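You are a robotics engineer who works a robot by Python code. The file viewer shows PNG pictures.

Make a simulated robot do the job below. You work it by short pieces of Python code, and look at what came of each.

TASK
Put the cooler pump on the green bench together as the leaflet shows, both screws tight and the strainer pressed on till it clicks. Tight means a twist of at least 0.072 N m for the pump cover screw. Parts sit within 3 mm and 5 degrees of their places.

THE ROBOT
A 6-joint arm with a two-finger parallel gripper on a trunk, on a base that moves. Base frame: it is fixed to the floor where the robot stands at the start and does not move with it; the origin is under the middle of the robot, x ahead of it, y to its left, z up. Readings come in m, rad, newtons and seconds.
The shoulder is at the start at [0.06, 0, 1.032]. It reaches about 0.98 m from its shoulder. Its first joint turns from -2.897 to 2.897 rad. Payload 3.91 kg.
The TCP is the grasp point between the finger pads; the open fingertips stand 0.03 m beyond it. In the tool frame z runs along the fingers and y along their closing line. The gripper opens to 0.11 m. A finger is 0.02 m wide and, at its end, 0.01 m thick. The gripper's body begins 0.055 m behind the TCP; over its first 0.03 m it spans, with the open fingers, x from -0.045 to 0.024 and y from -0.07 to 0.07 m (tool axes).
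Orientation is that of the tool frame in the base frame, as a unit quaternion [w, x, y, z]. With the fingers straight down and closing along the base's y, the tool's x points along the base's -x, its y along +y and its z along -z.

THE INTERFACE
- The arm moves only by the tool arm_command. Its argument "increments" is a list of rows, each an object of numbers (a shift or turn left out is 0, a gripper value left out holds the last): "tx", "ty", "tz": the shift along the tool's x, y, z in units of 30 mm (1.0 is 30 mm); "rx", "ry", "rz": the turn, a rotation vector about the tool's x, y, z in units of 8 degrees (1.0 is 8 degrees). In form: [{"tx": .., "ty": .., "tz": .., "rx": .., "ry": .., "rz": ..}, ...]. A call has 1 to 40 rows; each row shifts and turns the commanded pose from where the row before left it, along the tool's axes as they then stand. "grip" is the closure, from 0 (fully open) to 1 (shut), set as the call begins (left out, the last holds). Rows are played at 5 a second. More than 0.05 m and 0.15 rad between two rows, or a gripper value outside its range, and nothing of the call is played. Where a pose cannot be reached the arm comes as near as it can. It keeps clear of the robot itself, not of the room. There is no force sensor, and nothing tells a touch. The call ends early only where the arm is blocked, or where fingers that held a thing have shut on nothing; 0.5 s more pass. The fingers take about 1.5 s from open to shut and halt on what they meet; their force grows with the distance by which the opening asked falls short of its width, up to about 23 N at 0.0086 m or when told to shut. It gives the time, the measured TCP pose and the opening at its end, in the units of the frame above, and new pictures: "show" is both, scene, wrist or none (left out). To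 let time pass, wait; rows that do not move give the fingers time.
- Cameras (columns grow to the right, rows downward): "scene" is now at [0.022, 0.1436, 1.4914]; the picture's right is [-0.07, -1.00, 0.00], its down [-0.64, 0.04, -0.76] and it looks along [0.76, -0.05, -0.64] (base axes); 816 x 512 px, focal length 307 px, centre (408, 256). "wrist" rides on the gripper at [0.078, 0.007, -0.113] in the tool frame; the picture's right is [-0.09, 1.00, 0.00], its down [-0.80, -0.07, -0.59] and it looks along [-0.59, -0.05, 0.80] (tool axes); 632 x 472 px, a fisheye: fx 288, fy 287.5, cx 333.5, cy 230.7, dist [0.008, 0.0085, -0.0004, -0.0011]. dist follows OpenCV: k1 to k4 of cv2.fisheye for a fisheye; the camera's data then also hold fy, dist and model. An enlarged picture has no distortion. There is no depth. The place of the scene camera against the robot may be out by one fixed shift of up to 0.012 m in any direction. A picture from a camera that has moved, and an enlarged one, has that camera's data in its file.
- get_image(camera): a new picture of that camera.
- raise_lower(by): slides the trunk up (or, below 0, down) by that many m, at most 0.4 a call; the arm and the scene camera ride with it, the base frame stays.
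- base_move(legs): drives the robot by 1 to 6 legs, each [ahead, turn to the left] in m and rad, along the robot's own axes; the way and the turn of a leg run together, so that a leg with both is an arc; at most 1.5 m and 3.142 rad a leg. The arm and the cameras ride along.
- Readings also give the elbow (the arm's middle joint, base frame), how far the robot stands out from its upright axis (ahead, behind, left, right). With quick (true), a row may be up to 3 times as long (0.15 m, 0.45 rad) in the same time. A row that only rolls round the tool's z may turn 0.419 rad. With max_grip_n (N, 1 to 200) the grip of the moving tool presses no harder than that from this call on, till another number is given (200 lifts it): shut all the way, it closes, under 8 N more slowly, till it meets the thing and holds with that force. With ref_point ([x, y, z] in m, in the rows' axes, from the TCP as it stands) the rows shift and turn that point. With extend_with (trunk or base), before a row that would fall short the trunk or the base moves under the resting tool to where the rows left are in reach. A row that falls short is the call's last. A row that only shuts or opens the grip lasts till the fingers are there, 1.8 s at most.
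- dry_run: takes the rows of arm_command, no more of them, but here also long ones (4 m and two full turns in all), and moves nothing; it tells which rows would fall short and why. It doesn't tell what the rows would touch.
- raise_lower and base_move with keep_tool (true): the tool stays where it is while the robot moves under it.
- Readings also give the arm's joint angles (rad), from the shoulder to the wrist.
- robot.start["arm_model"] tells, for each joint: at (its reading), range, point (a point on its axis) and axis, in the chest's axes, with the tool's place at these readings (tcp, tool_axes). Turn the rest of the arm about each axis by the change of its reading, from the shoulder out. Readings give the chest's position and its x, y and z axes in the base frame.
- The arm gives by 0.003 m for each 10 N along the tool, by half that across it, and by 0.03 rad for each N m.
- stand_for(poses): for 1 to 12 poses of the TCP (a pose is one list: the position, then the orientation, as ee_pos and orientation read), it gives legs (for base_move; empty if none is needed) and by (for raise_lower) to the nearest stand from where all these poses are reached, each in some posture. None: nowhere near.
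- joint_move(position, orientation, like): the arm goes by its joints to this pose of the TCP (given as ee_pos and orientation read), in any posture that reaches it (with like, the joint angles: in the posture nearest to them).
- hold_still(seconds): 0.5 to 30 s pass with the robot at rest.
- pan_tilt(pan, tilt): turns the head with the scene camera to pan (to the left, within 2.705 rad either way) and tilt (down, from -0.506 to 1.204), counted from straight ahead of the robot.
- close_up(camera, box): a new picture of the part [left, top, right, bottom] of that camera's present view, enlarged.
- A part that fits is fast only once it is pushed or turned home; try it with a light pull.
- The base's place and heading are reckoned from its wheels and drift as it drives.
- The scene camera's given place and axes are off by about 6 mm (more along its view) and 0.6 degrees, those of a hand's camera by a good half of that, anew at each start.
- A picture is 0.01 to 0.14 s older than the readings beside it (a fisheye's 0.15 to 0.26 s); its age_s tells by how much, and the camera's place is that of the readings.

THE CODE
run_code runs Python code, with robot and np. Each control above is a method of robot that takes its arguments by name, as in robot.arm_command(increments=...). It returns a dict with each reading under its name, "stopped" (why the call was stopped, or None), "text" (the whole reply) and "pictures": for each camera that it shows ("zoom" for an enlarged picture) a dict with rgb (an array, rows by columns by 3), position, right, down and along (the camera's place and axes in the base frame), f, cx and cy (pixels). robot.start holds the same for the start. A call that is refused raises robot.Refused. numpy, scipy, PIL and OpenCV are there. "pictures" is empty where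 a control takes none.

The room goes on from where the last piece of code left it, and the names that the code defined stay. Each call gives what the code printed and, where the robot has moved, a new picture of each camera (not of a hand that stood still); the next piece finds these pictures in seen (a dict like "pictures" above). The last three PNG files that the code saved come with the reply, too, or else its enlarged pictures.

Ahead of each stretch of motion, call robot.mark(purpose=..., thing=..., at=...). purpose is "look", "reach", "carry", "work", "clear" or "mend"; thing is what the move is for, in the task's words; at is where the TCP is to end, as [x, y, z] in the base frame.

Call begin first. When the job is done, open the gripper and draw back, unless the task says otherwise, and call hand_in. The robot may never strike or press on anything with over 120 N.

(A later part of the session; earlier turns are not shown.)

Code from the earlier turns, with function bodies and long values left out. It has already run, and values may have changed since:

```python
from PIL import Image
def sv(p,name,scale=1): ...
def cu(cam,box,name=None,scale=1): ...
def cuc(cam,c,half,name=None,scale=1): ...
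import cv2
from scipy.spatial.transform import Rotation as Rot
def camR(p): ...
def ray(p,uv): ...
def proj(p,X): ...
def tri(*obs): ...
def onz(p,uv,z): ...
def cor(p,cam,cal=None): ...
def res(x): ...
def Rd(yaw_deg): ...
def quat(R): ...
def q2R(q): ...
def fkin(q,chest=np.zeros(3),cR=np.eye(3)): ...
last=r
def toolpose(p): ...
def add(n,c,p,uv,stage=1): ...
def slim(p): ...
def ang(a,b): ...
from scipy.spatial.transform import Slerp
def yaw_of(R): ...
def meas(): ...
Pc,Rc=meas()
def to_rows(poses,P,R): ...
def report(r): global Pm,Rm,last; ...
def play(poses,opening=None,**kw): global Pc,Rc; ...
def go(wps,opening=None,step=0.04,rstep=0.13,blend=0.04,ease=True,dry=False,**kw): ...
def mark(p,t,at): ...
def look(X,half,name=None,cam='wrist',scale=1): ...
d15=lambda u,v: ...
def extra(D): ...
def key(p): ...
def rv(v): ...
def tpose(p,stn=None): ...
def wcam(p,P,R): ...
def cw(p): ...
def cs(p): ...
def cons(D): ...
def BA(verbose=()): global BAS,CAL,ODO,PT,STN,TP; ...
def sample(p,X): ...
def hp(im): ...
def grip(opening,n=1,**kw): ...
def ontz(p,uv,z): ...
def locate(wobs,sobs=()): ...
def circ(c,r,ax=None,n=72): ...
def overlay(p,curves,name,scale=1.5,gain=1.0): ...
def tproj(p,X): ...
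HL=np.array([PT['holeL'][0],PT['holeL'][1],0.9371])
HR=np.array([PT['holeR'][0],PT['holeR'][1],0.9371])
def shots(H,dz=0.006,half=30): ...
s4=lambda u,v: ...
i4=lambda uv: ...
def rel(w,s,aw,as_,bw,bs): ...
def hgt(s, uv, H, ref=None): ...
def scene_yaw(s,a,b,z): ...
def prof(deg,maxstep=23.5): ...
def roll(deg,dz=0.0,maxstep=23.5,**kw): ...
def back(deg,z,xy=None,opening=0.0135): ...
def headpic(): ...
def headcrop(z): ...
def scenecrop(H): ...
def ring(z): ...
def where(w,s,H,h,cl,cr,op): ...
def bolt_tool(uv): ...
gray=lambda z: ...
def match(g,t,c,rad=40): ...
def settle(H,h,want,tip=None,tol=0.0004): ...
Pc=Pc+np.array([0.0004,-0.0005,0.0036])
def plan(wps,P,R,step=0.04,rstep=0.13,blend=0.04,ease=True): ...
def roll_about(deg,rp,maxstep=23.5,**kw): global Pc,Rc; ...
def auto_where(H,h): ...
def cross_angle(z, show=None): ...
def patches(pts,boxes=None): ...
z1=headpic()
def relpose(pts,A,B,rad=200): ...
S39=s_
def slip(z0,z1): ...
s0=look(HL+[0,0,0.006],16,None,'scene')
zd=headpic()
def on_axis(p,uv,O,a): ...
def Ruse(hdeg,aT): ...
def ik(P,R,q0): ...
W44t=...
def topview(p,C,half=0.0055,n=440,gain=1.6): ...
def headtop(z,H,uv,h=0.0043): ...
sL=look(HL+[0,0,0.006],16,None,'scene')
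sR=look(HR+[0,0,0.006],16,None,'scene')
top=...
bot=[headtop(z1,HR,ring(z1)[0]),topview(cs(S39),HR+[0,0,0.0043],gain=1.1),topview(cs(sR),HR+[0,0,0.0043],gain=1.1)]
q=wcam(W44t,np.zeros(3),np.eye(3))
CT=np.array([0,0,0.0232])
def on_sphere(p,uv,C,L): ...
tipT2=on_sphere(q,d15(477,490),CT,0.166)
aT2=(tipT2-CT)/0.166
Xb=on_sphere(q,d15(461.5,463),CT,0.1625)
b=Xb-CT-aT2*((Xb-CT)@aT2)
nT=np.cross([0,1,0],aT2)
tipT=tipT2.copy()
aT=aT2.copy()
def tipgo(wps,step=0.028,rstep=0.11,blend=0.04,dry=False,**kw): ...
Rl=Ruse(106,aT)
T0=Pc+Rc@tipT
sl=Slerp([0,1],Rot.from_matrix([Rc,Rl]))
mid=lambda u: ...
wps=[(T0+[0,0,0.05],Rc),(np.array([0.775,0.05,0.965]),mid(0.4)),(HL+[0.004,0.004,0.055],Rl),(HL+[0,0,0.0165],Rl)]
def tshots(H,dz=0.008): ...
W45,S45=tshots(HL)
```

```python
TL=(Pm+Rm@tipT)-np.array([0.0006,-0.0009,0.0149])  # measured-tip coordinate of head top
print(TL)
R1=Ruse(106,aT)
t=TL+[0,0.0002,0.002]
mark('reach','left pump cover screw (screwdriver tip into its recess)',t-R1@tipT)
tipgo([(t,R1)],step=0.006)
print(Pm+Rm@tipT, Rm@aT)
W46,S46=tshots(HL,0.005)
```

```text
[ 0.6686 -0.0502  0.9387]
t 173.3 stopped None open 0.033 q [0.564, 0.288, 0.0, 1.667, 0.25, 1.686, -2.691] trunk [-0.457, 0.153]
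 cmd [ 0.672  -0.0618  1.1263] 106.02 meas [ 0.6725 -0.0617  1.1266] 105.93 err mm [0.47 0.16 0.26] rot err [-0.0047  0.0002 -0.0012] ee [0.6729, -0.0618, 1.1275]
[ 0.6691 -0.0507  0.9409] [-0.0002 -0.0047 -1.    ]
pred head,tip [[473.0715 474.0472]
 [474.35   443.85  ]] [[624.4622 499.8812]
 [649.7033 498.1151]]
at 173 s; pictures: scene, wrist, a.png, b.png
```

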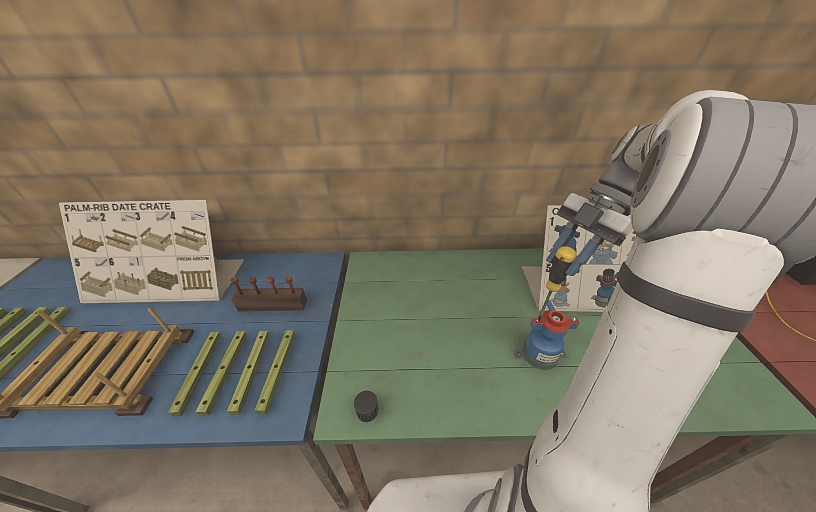

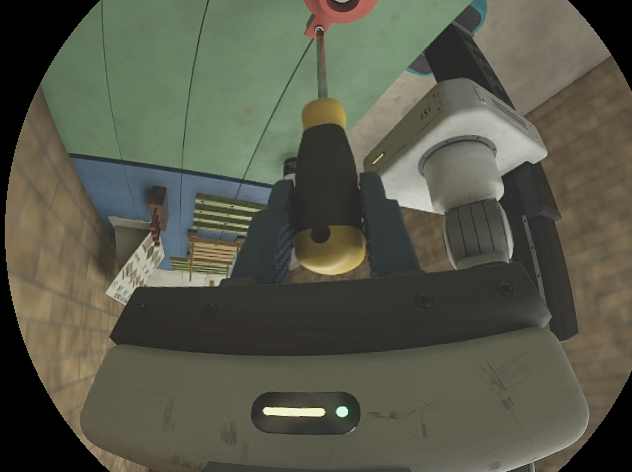

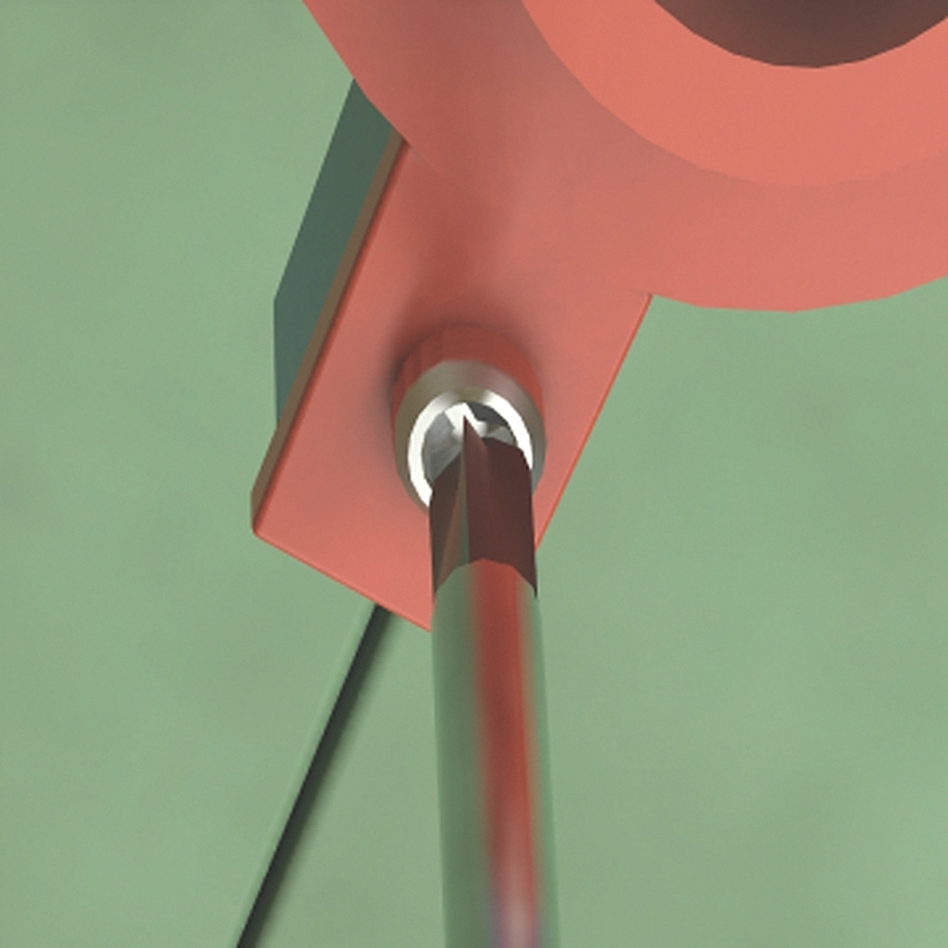

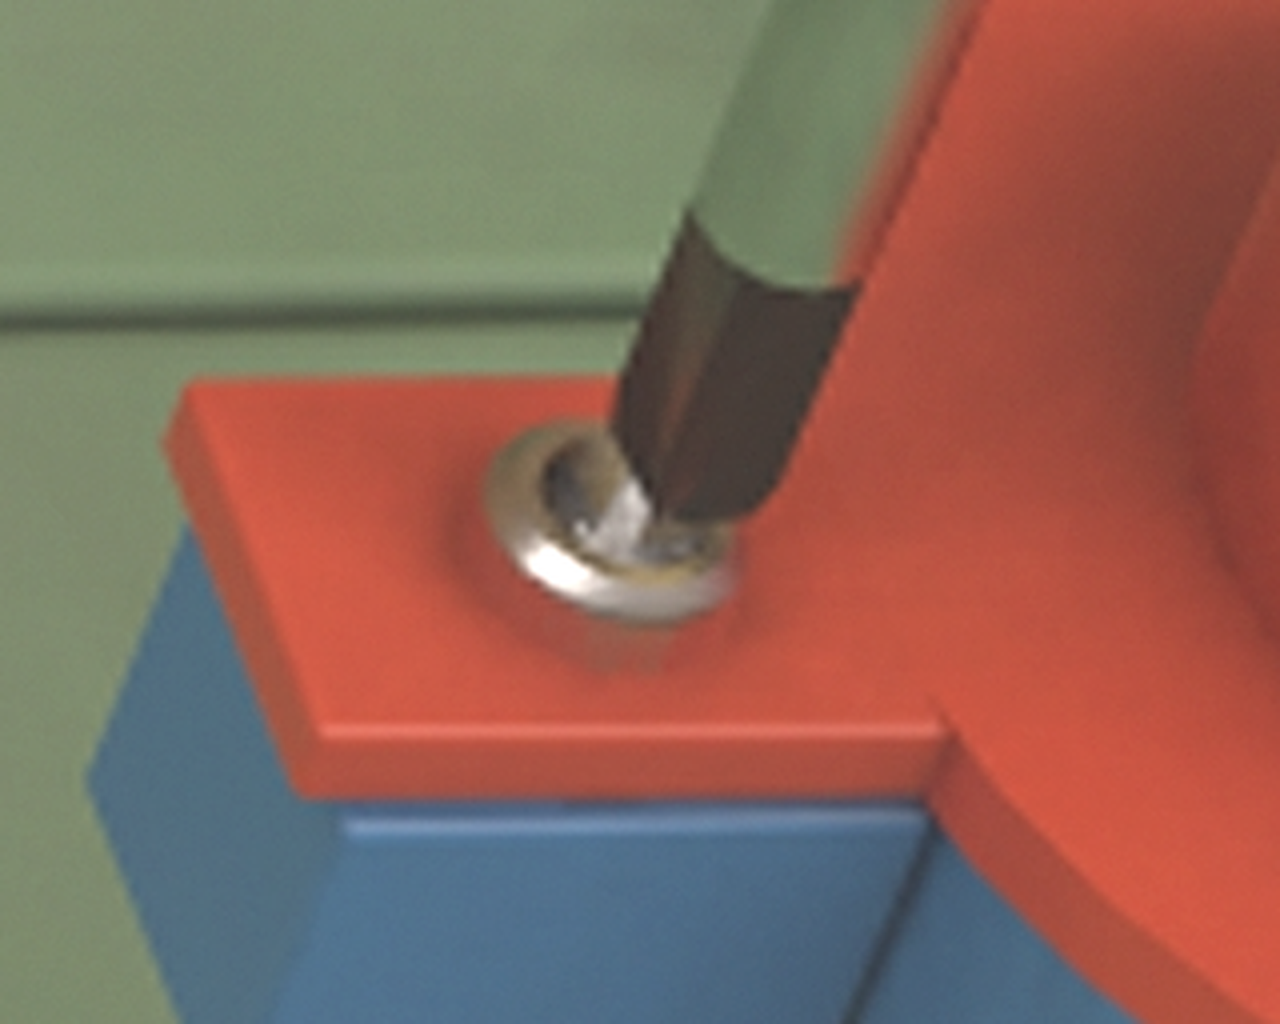

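```python
print(rel(W46,S46,d15(478,443),s4(688,503),d15(470,459),s4(625,500)))
for dz in [0,0.001,0.002,0.003]:
    a=onz(cw(W46),d15(478,443),0.9414+dz)-onz(cw(W46),d15(470,459),0.9414)
    b=onz(cs(S46),s4(688,503),0.9414+dz)-onz(cs(S46),s4(625,500),0.9414)
    print(a,b)
```

```text
(array([-0.0007, -0.0015,  0.0006]), [0.0004, 0.0004], [0.0, 0.0])
[-0.0003 -0.0009  0.    ] [-0.0008 -0.002   0.    ]
[-0.0002 -0.0014  0.001 ] [-0.0014 -0.0013  0.001 ]
[-0.0001 -0.002   0.002 ] [-0.002  -0.0006  0.002 ]
[-0.     -0.0025  0.003 ] [-0.0026  0.0002  0.003 ]
at 173 s; pictures: none, as the robot has not moved
```

```python
tc=Pc+Rc@tipT
t1=tc+[0.0005,0.0014,0]; t2=t1+[0,0,-0.003]
mark('reach','left pump cover screw (screwdriver tip into its recess)',t2-R1@tipT)
play([(t-R1@tipT,R1) for t in [t1,t1+[0,0,-0.0007],t1+[0,0,-0.0017],t1+[0,0,-0.0027],t2]])
print(Pm+Rm@tipT, Rm@aT)
W47,S47=tshots(HL,0.005)
```

```text
t 174.6 stopped None open 0.033 q [0.562, 0.291, 0.0, 1.672, 0.25, 1.679, -2.69] trunk [-0.457, 0.153]
 cmd [ 0.6725 -0.0604  1.1233] 106.02 meas [ 0.6727 -0.0609  1.1239] 105.93 err mm [ 0.16 -0.51  0.54] rot err [-0.0038  0.0027 -0.0006] ee [0.6733, -0.0604, 1.1234]
[ 0.6688 -0.0498  0.9382] [-0.0027 -0.0038 -1.    ]
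pred head,tip [[472.4536 485.3278]
 [474.35   443.85  ]] [[624.5917 500.4897]
 [612.77   558.5821]]
at 175 s; pictures: scene, wrist, a.png, b.png
```

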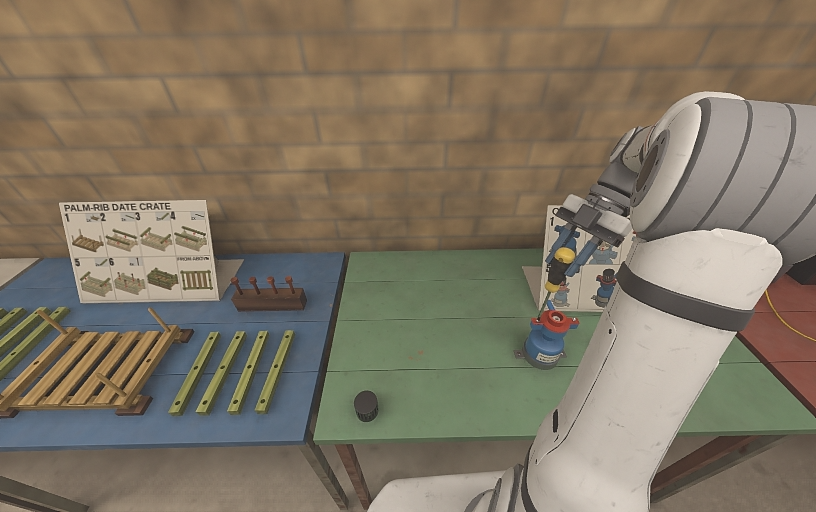

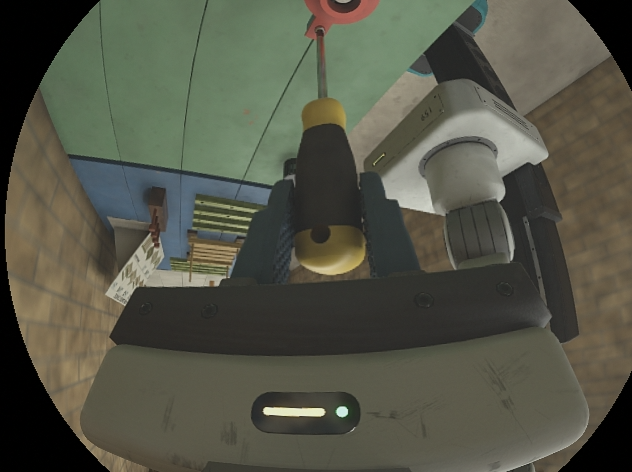

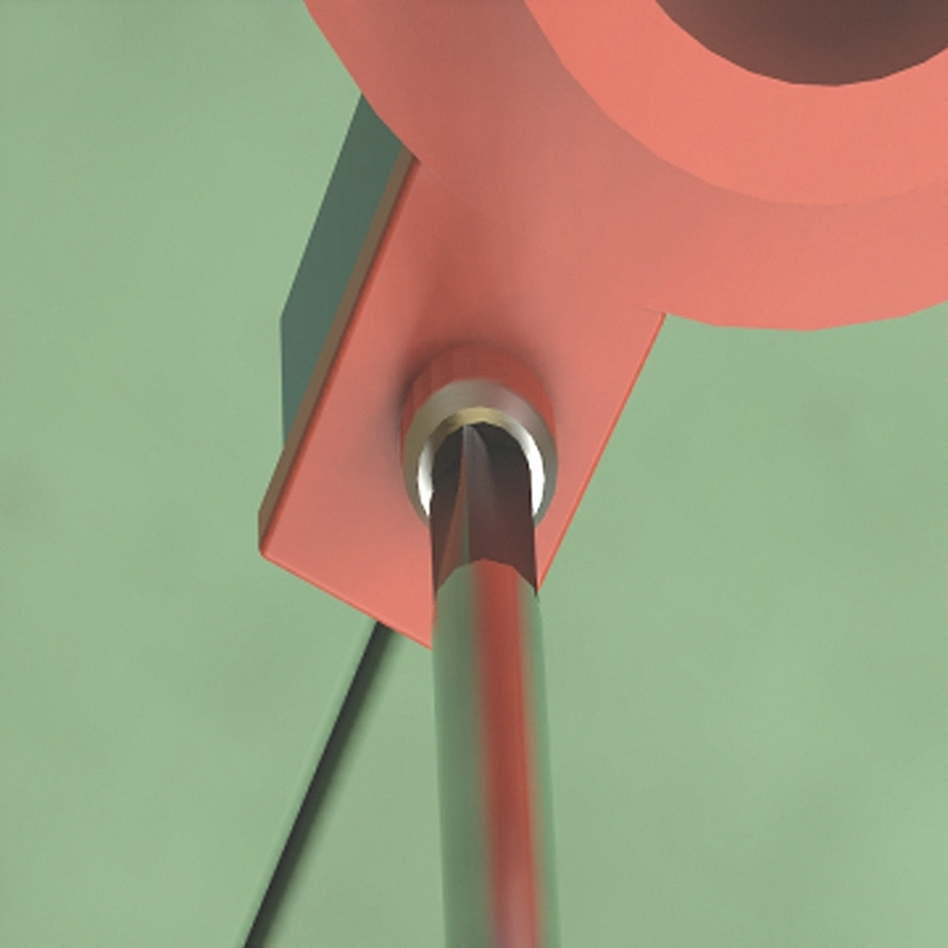

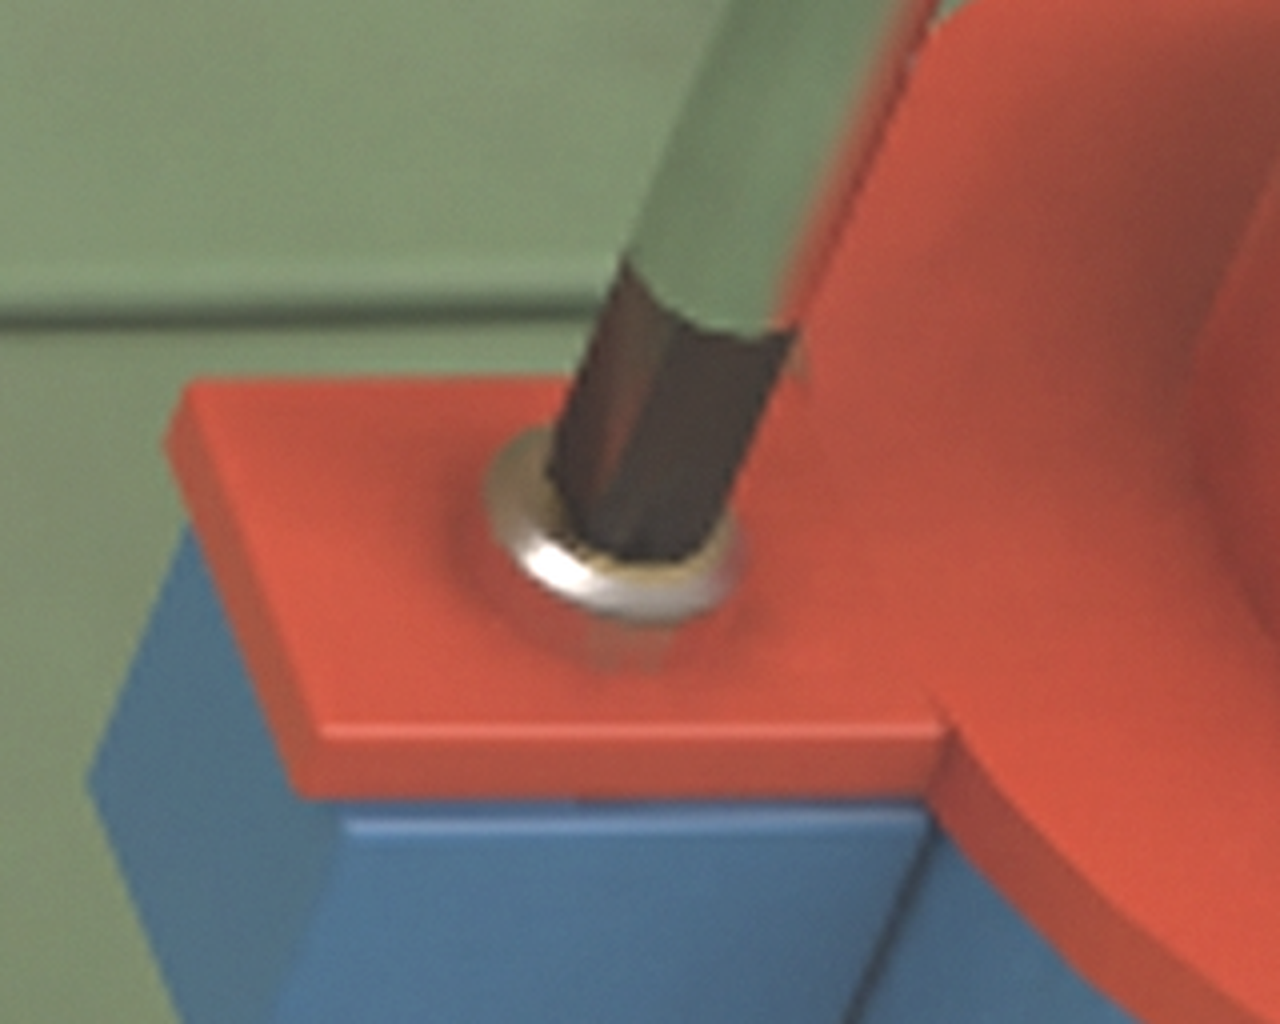

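```python
t3=t2+[0.0002,0,-0.0035]
mark('work','left pump cover screw (press the screwdriver in)',t3-R1@tipT)
play([(t2+(t3-t2)*k-R1@tipT,R1) for k in [0.35,0.7,0.95,1]])
print(Pm+Rm@tipT, Rm@aT)
W48,S48=tshots(HL,0.005)
```

```text
t 175.9 stopped None open 0.033 q [0.56, 0.295, 0.0, 1.667, 0.25, 1.681, -2.686] trunk [-0.457, 0.153]
 cmd [ 0.6727 -0.0604  1.1198] 106.02 meas [ 0.6734 -0.0602  1.1237] 105.84 err mm [0.67 0.22 3.85] rot err [-0.004   0.0036 -0.0019] ee [0.6737, -0.0602, 1.1231]
[ 0.6693 -0.0491  0.938 ] [-0.0036 -0.004  -1.    ]
pred head,tip [[483.6146 475.3831]
 [474.35   443.85  ]] [[621.8464 495.9815]
 [582.2422 550.7915]]
at 176 s; pictures: scene, wrist, a.png, b.png
```

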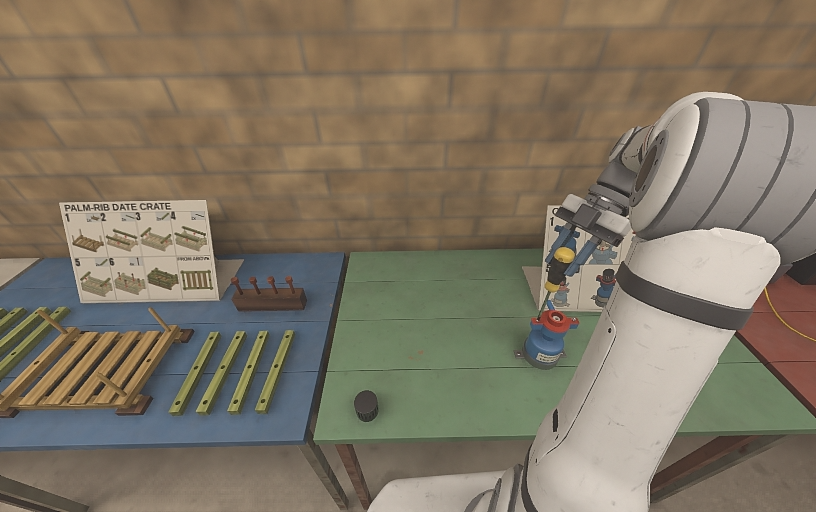

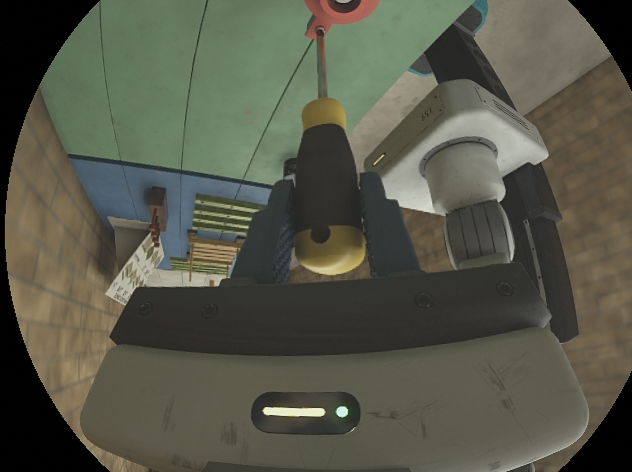

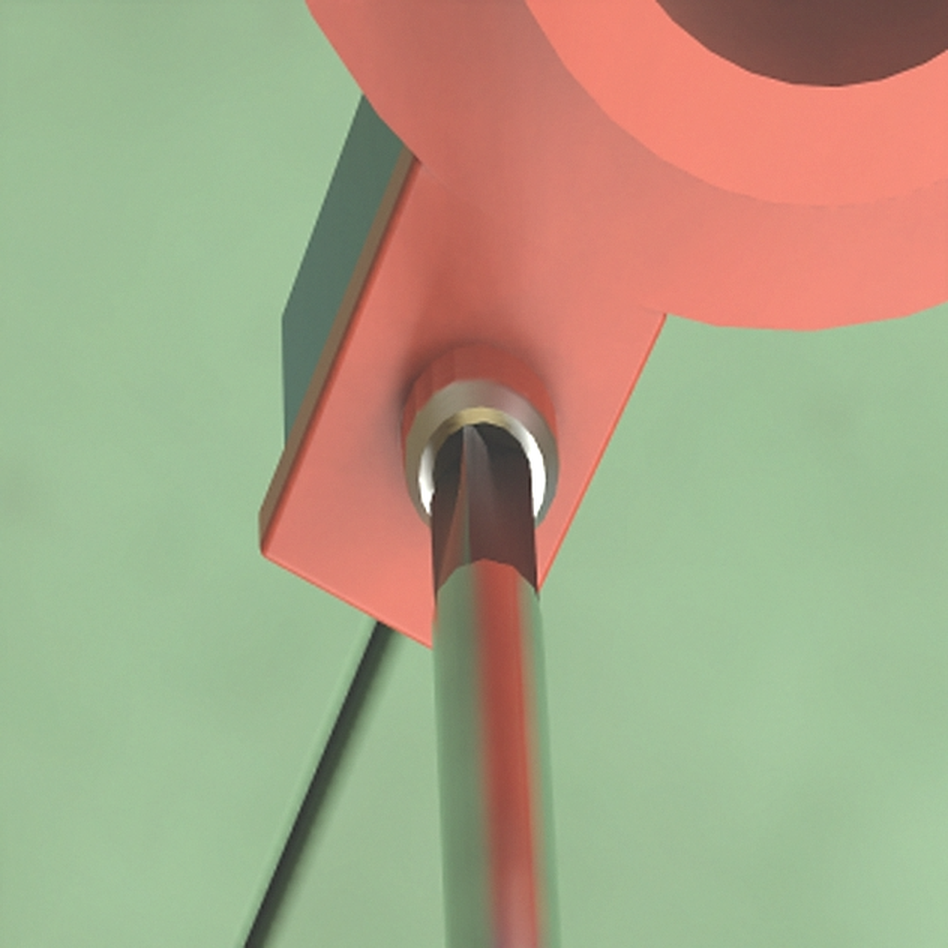

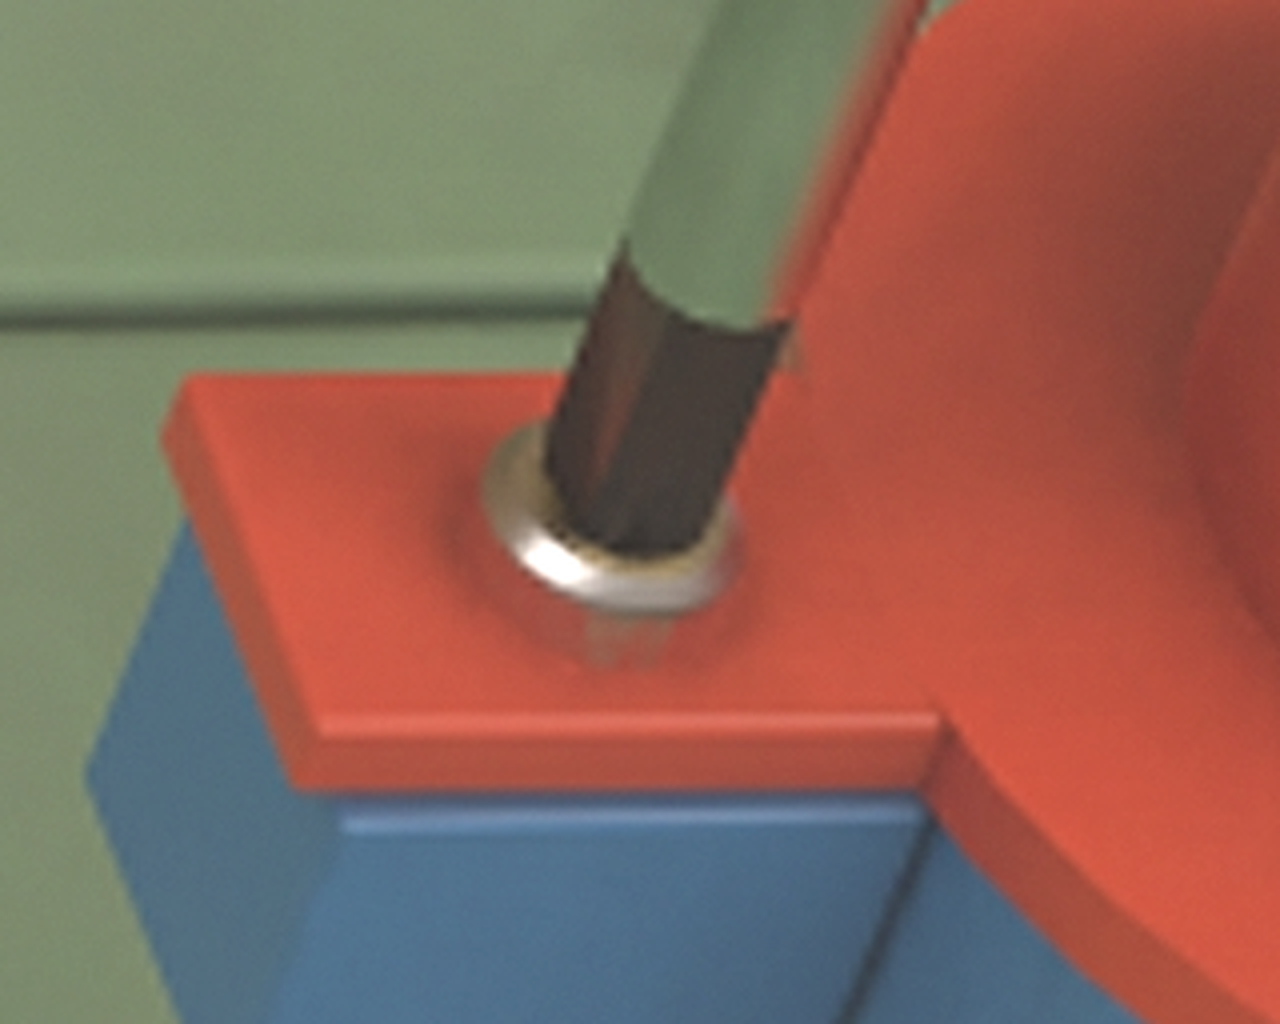

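```python
def turn(t,h0,h1,thing,dh=4):
    n=int(np.ceil(abs(h1-h0)/dh)); hs=list(np.linspace(h0,h1,n+1)[1:]); hs=hs[:-1]+[h1+0.1*(h0-h1)/n,h1]
    poses=[(t-Ruse(h,aT)@tipT,Ruse(h,aT)) for h in hs]
    tx=robot.dry_run(increments=to_rows(poses,Pc,Rc))['text']
    if 'every row is in reach' not in tx: print(tx); return
    mark('work',thing,poses[-1][0]); play(poses); print(Pm+Rm@tipT, Rm@aT)
Hd0=robot.close_up(camera='wrist',box=[230,90,430,290])['pictures']['zoom']
turn(t3,106,86,'left pump cover screw (tighten with the screwdriver)')
Hd1=robot.close_up(camera='wrist',box=[230,90,430,290])['pictures']['zoom']
Image.fromarray(np.hstack([Hd0['rgb'],Hd1['rgb']])).save('c.png')
W49,S49=tshots(HL,0.005)
```

```text
t 177.4 stopped None open 0.033 q [0.632, 0.236, 0.0, 1.751, 0.375, 1.581, -2.47] trunk [-0.457, 0.153]
 cmd [ 0.6685 -0.0609  1.1198] 86.02 meas [ 0.6688 -0.0615  1.1233] 86.78 err mm [ 0.29 -0.67  3.51] rot err [-0.0008 -0.0052  0.0118] ee [0.6675, -0.0613, 1.1238]
[ 0.6704 -0.0494  0.9377] [ 0.0052 -0.0008 -1.    ]
pred head,tip [[485.7785 478.7959]
 [459.35   443.85  ]] [[619.7398 555.4693]
 [566.2352 590.0545]]
at 177 s; pictures: scene, wrist, c.png, a.png, b.png
```

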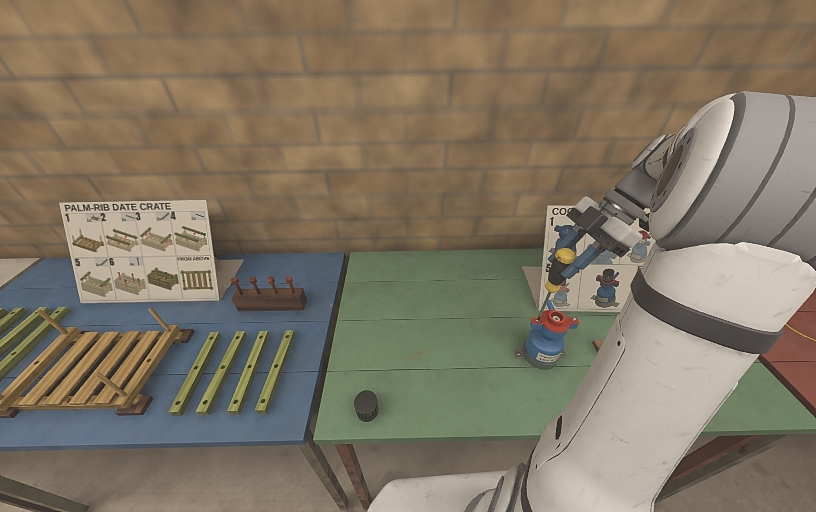

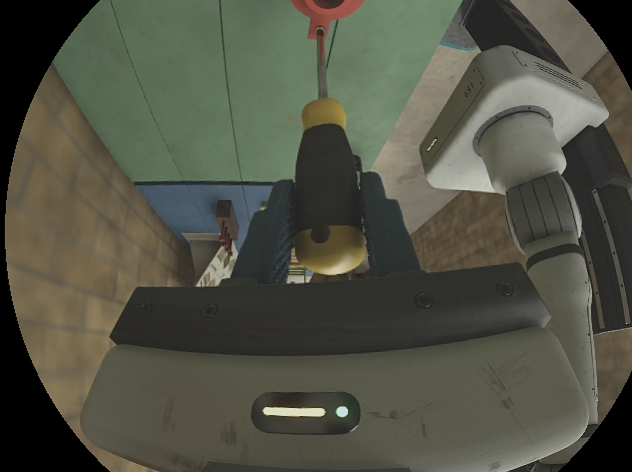

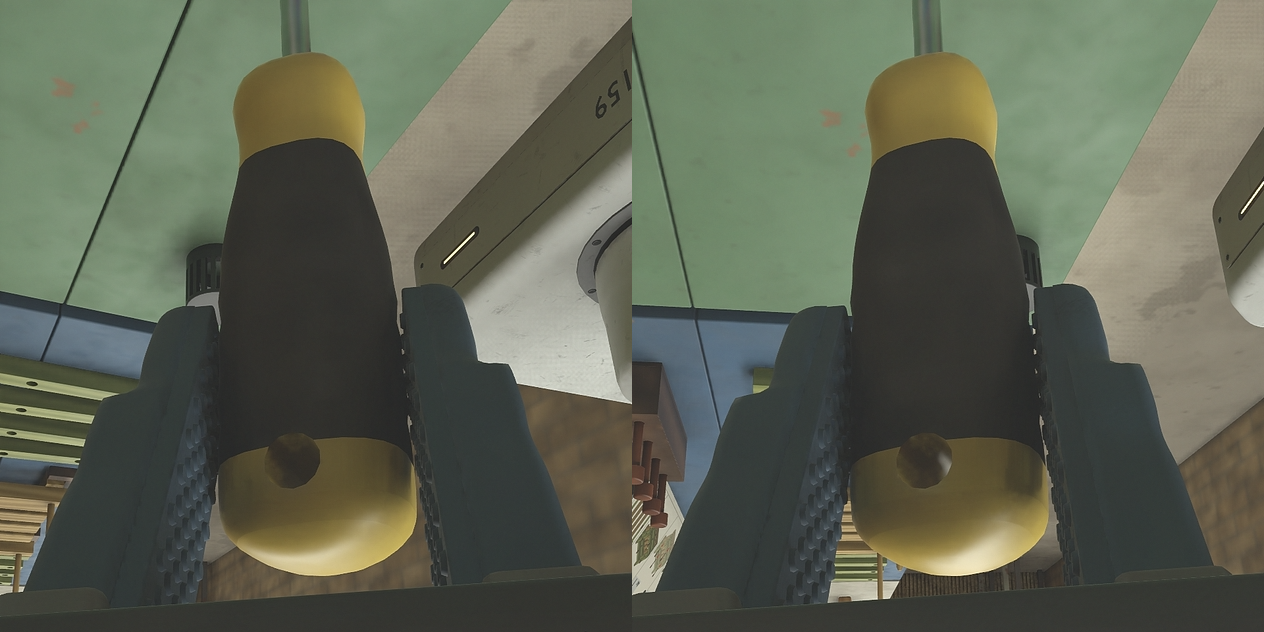

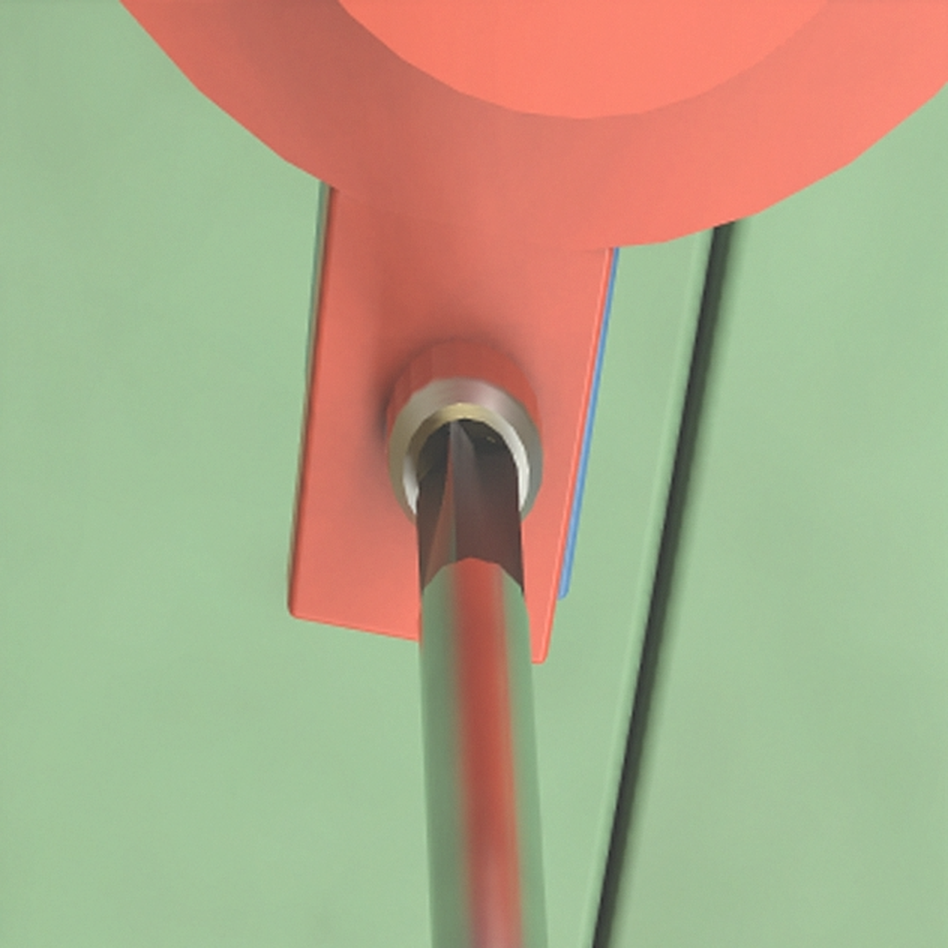

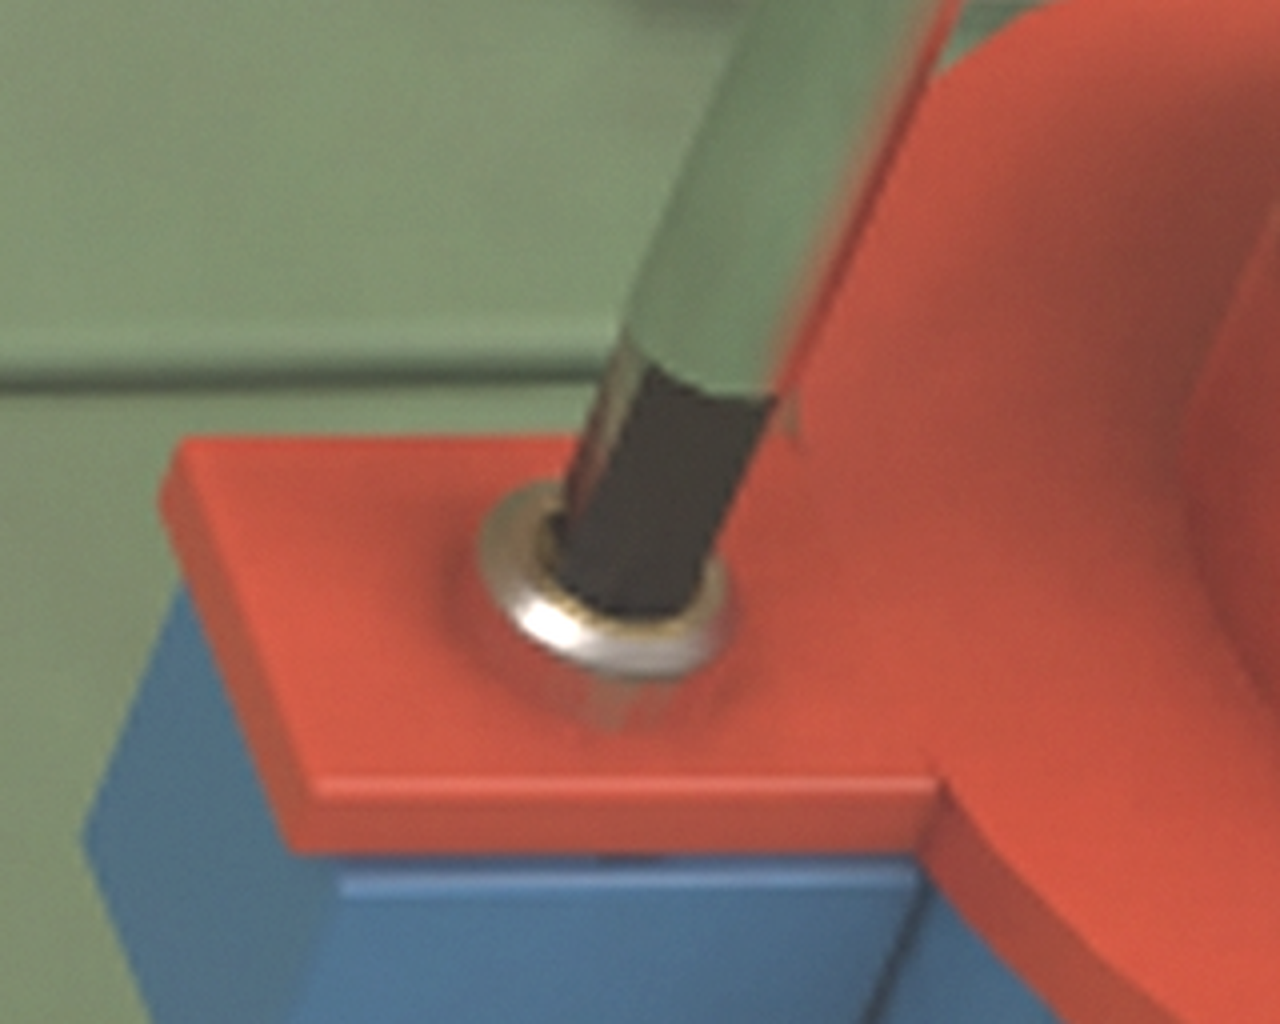

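```python
def crop(p,c,h,s,g=1.0):
    x,y=int(c[0]),int(c[1]); a=(p['rgb'][y-h:y+h,x-h:x+h]/255.)**g*255
    return np.array(Image.fromarray(np.clip(a*1.2,0,255).astype(np.uint8)).resize((2*h*s,2*h*s),Image.LANCZOS))
Image.fromarray(np.hstack([crop(W46,d15(470,440),80,4,0.7),crop(W48,d15(481,460),80,4,0.7),crop(W49,d15(465,458),80,4,0.7)])).save('a.png')
print(last['text'])
```

```text
time_s: 177.4
ee_pos: [0.6675, -0.0613, 1.1238]
orientation: [0.202, -0.661, 0.698, 0.188]
opening: 0.033
joint angles: [0.632, 0.236, 0.0, 1.751, 0.375, 1.581, -2.47]
elbow: [0.4349, 0.1011, 1.4117]
joints allow a turn about the tool's z of: [5.411, -0.524]
trunk travel left (down, up): [-0.457, 0.153]
robot x, y, heading: [0.2924, 0.2215, -0.239]
stands out: [0.508, 0.26, 0.263, 0.353]
chest position: [0.2929, 0.216, 1.0312]
chest axes: [[0.9705, -0.2409, 0.0007], [0.2409, 0.9705, -0.0002], [-0.0006, 0.0004, 1.0]]
head pan, tilt: [-0.066, 0.702]
at 177 s; pictures: a.png
```

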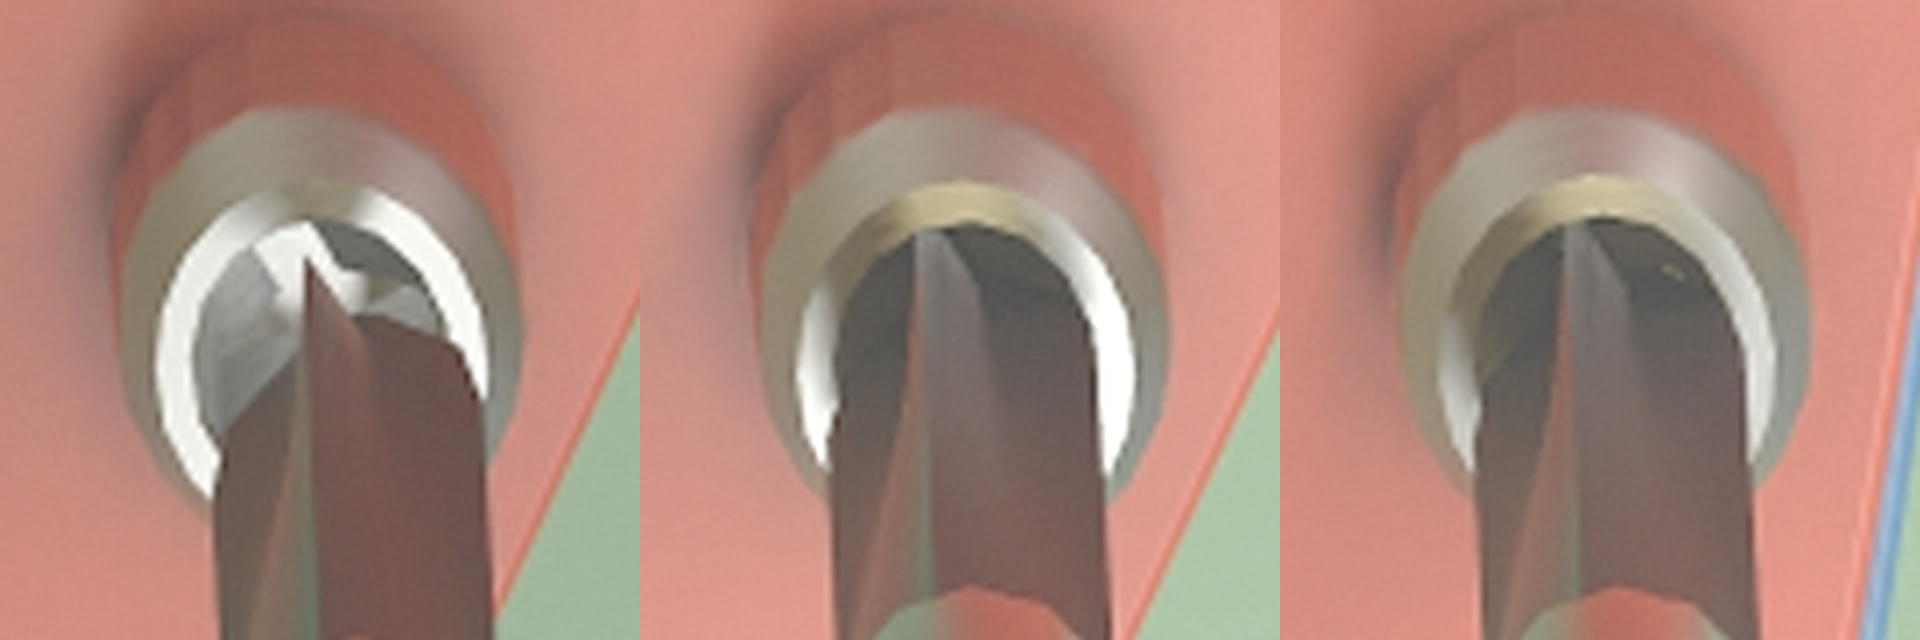

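```python
def crop2(p,c,h,s,lo,hi):
    x,y=int(c[0]),int(c[1]); a=(cv2.GaussianBlur(p['rgb'].astype(np.float32),(0,0),0.7)[y-h:y+h,x-h:x+h]-lo)/(hi-lo)*255
    return np.array(Image.fromarray(np.clip(a,0,255).astype(np.uint8)).resize((2*h*s,2*h*s),Image.LANCZOS))
Image.fromarray(np.hstack([crop2(W47,d15(481,470),50,6,20,80),crop2(W48,d15(481,470),50,6,20,85),crop2(W49,d15(465,468),50,6,20,85)])).save('a.png')
```

```text
at 177 s; pictures: a.png
```

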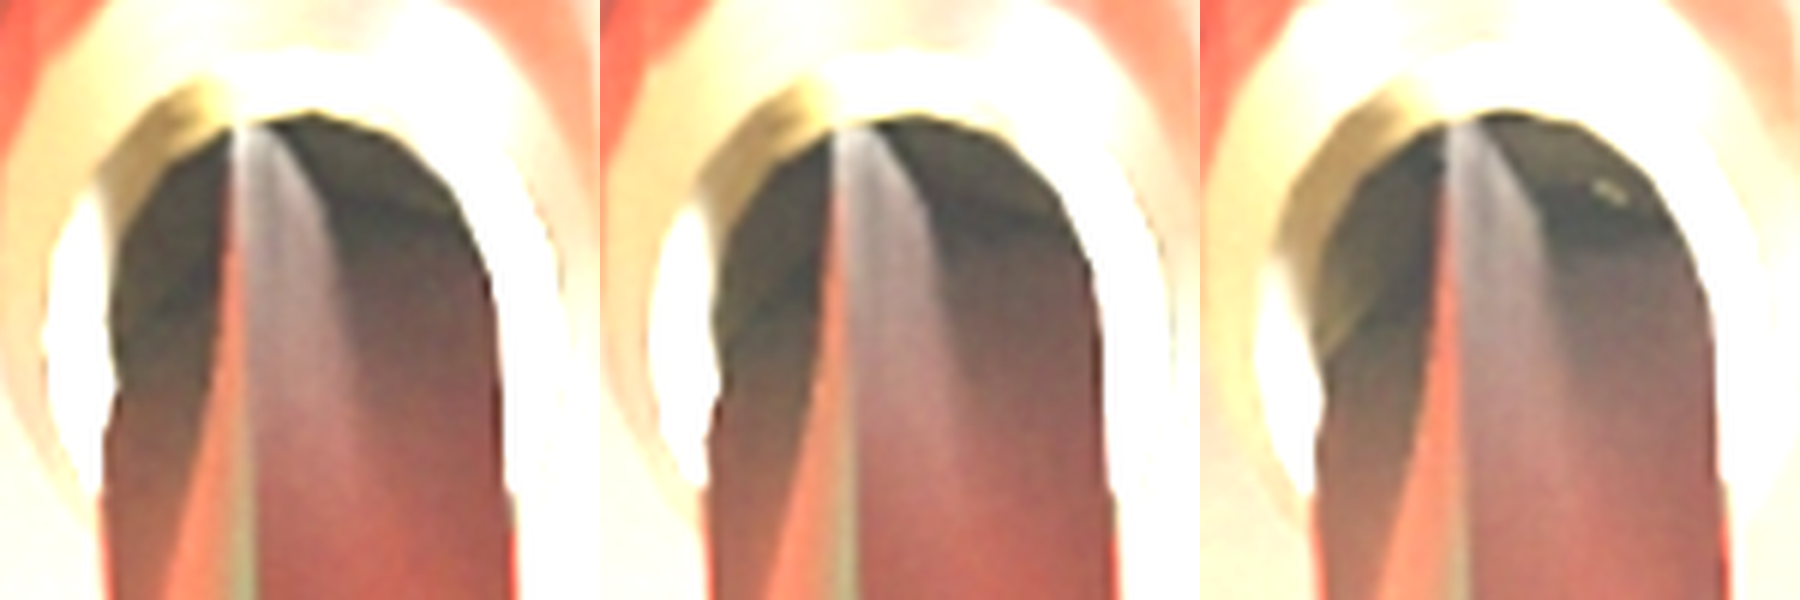

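```python
turn(t3,86,75,'left pump cover screw (tighten with the screwdriver)')
Hd2=robot.close_up(camera='wrist',box=[230,90,430,290])['pictures']['zoom']
W50,S50=tshots(HL,0.005)
Image.fromarray(np.hstack([Hd1['rgb'],Hd2['rgb']])).save('c.png')
```

```text
t 178.3 stopped None open 0.033 q [0.665, 0.195, 0.0, 1.806, 0.438, 1.511, -2.346] trunk [-0.457, 0.153]
 cmd [ 0.6661 -0.0605  1.1198] 75.02 meas [ 0.6652 -0.0607  1.1256] 76.11 err mm [-0.93 -0.2   5.77] rot err [ 0.0016 -0.0063  0.0173] ee [0.6651, -0.0606, 1.124]
[ 0.6694 -0.0484  0.94  ] [ 0.0063  0.0017 -1.    ]
pred head,tip [[475.553  479.1925]
 [475.1    484.95  ]] [[618.204  555.9211]
 [576.7355 579.7107]]
at 178 s; pictures: scene, wrist, a.png, b.png, c.png
```

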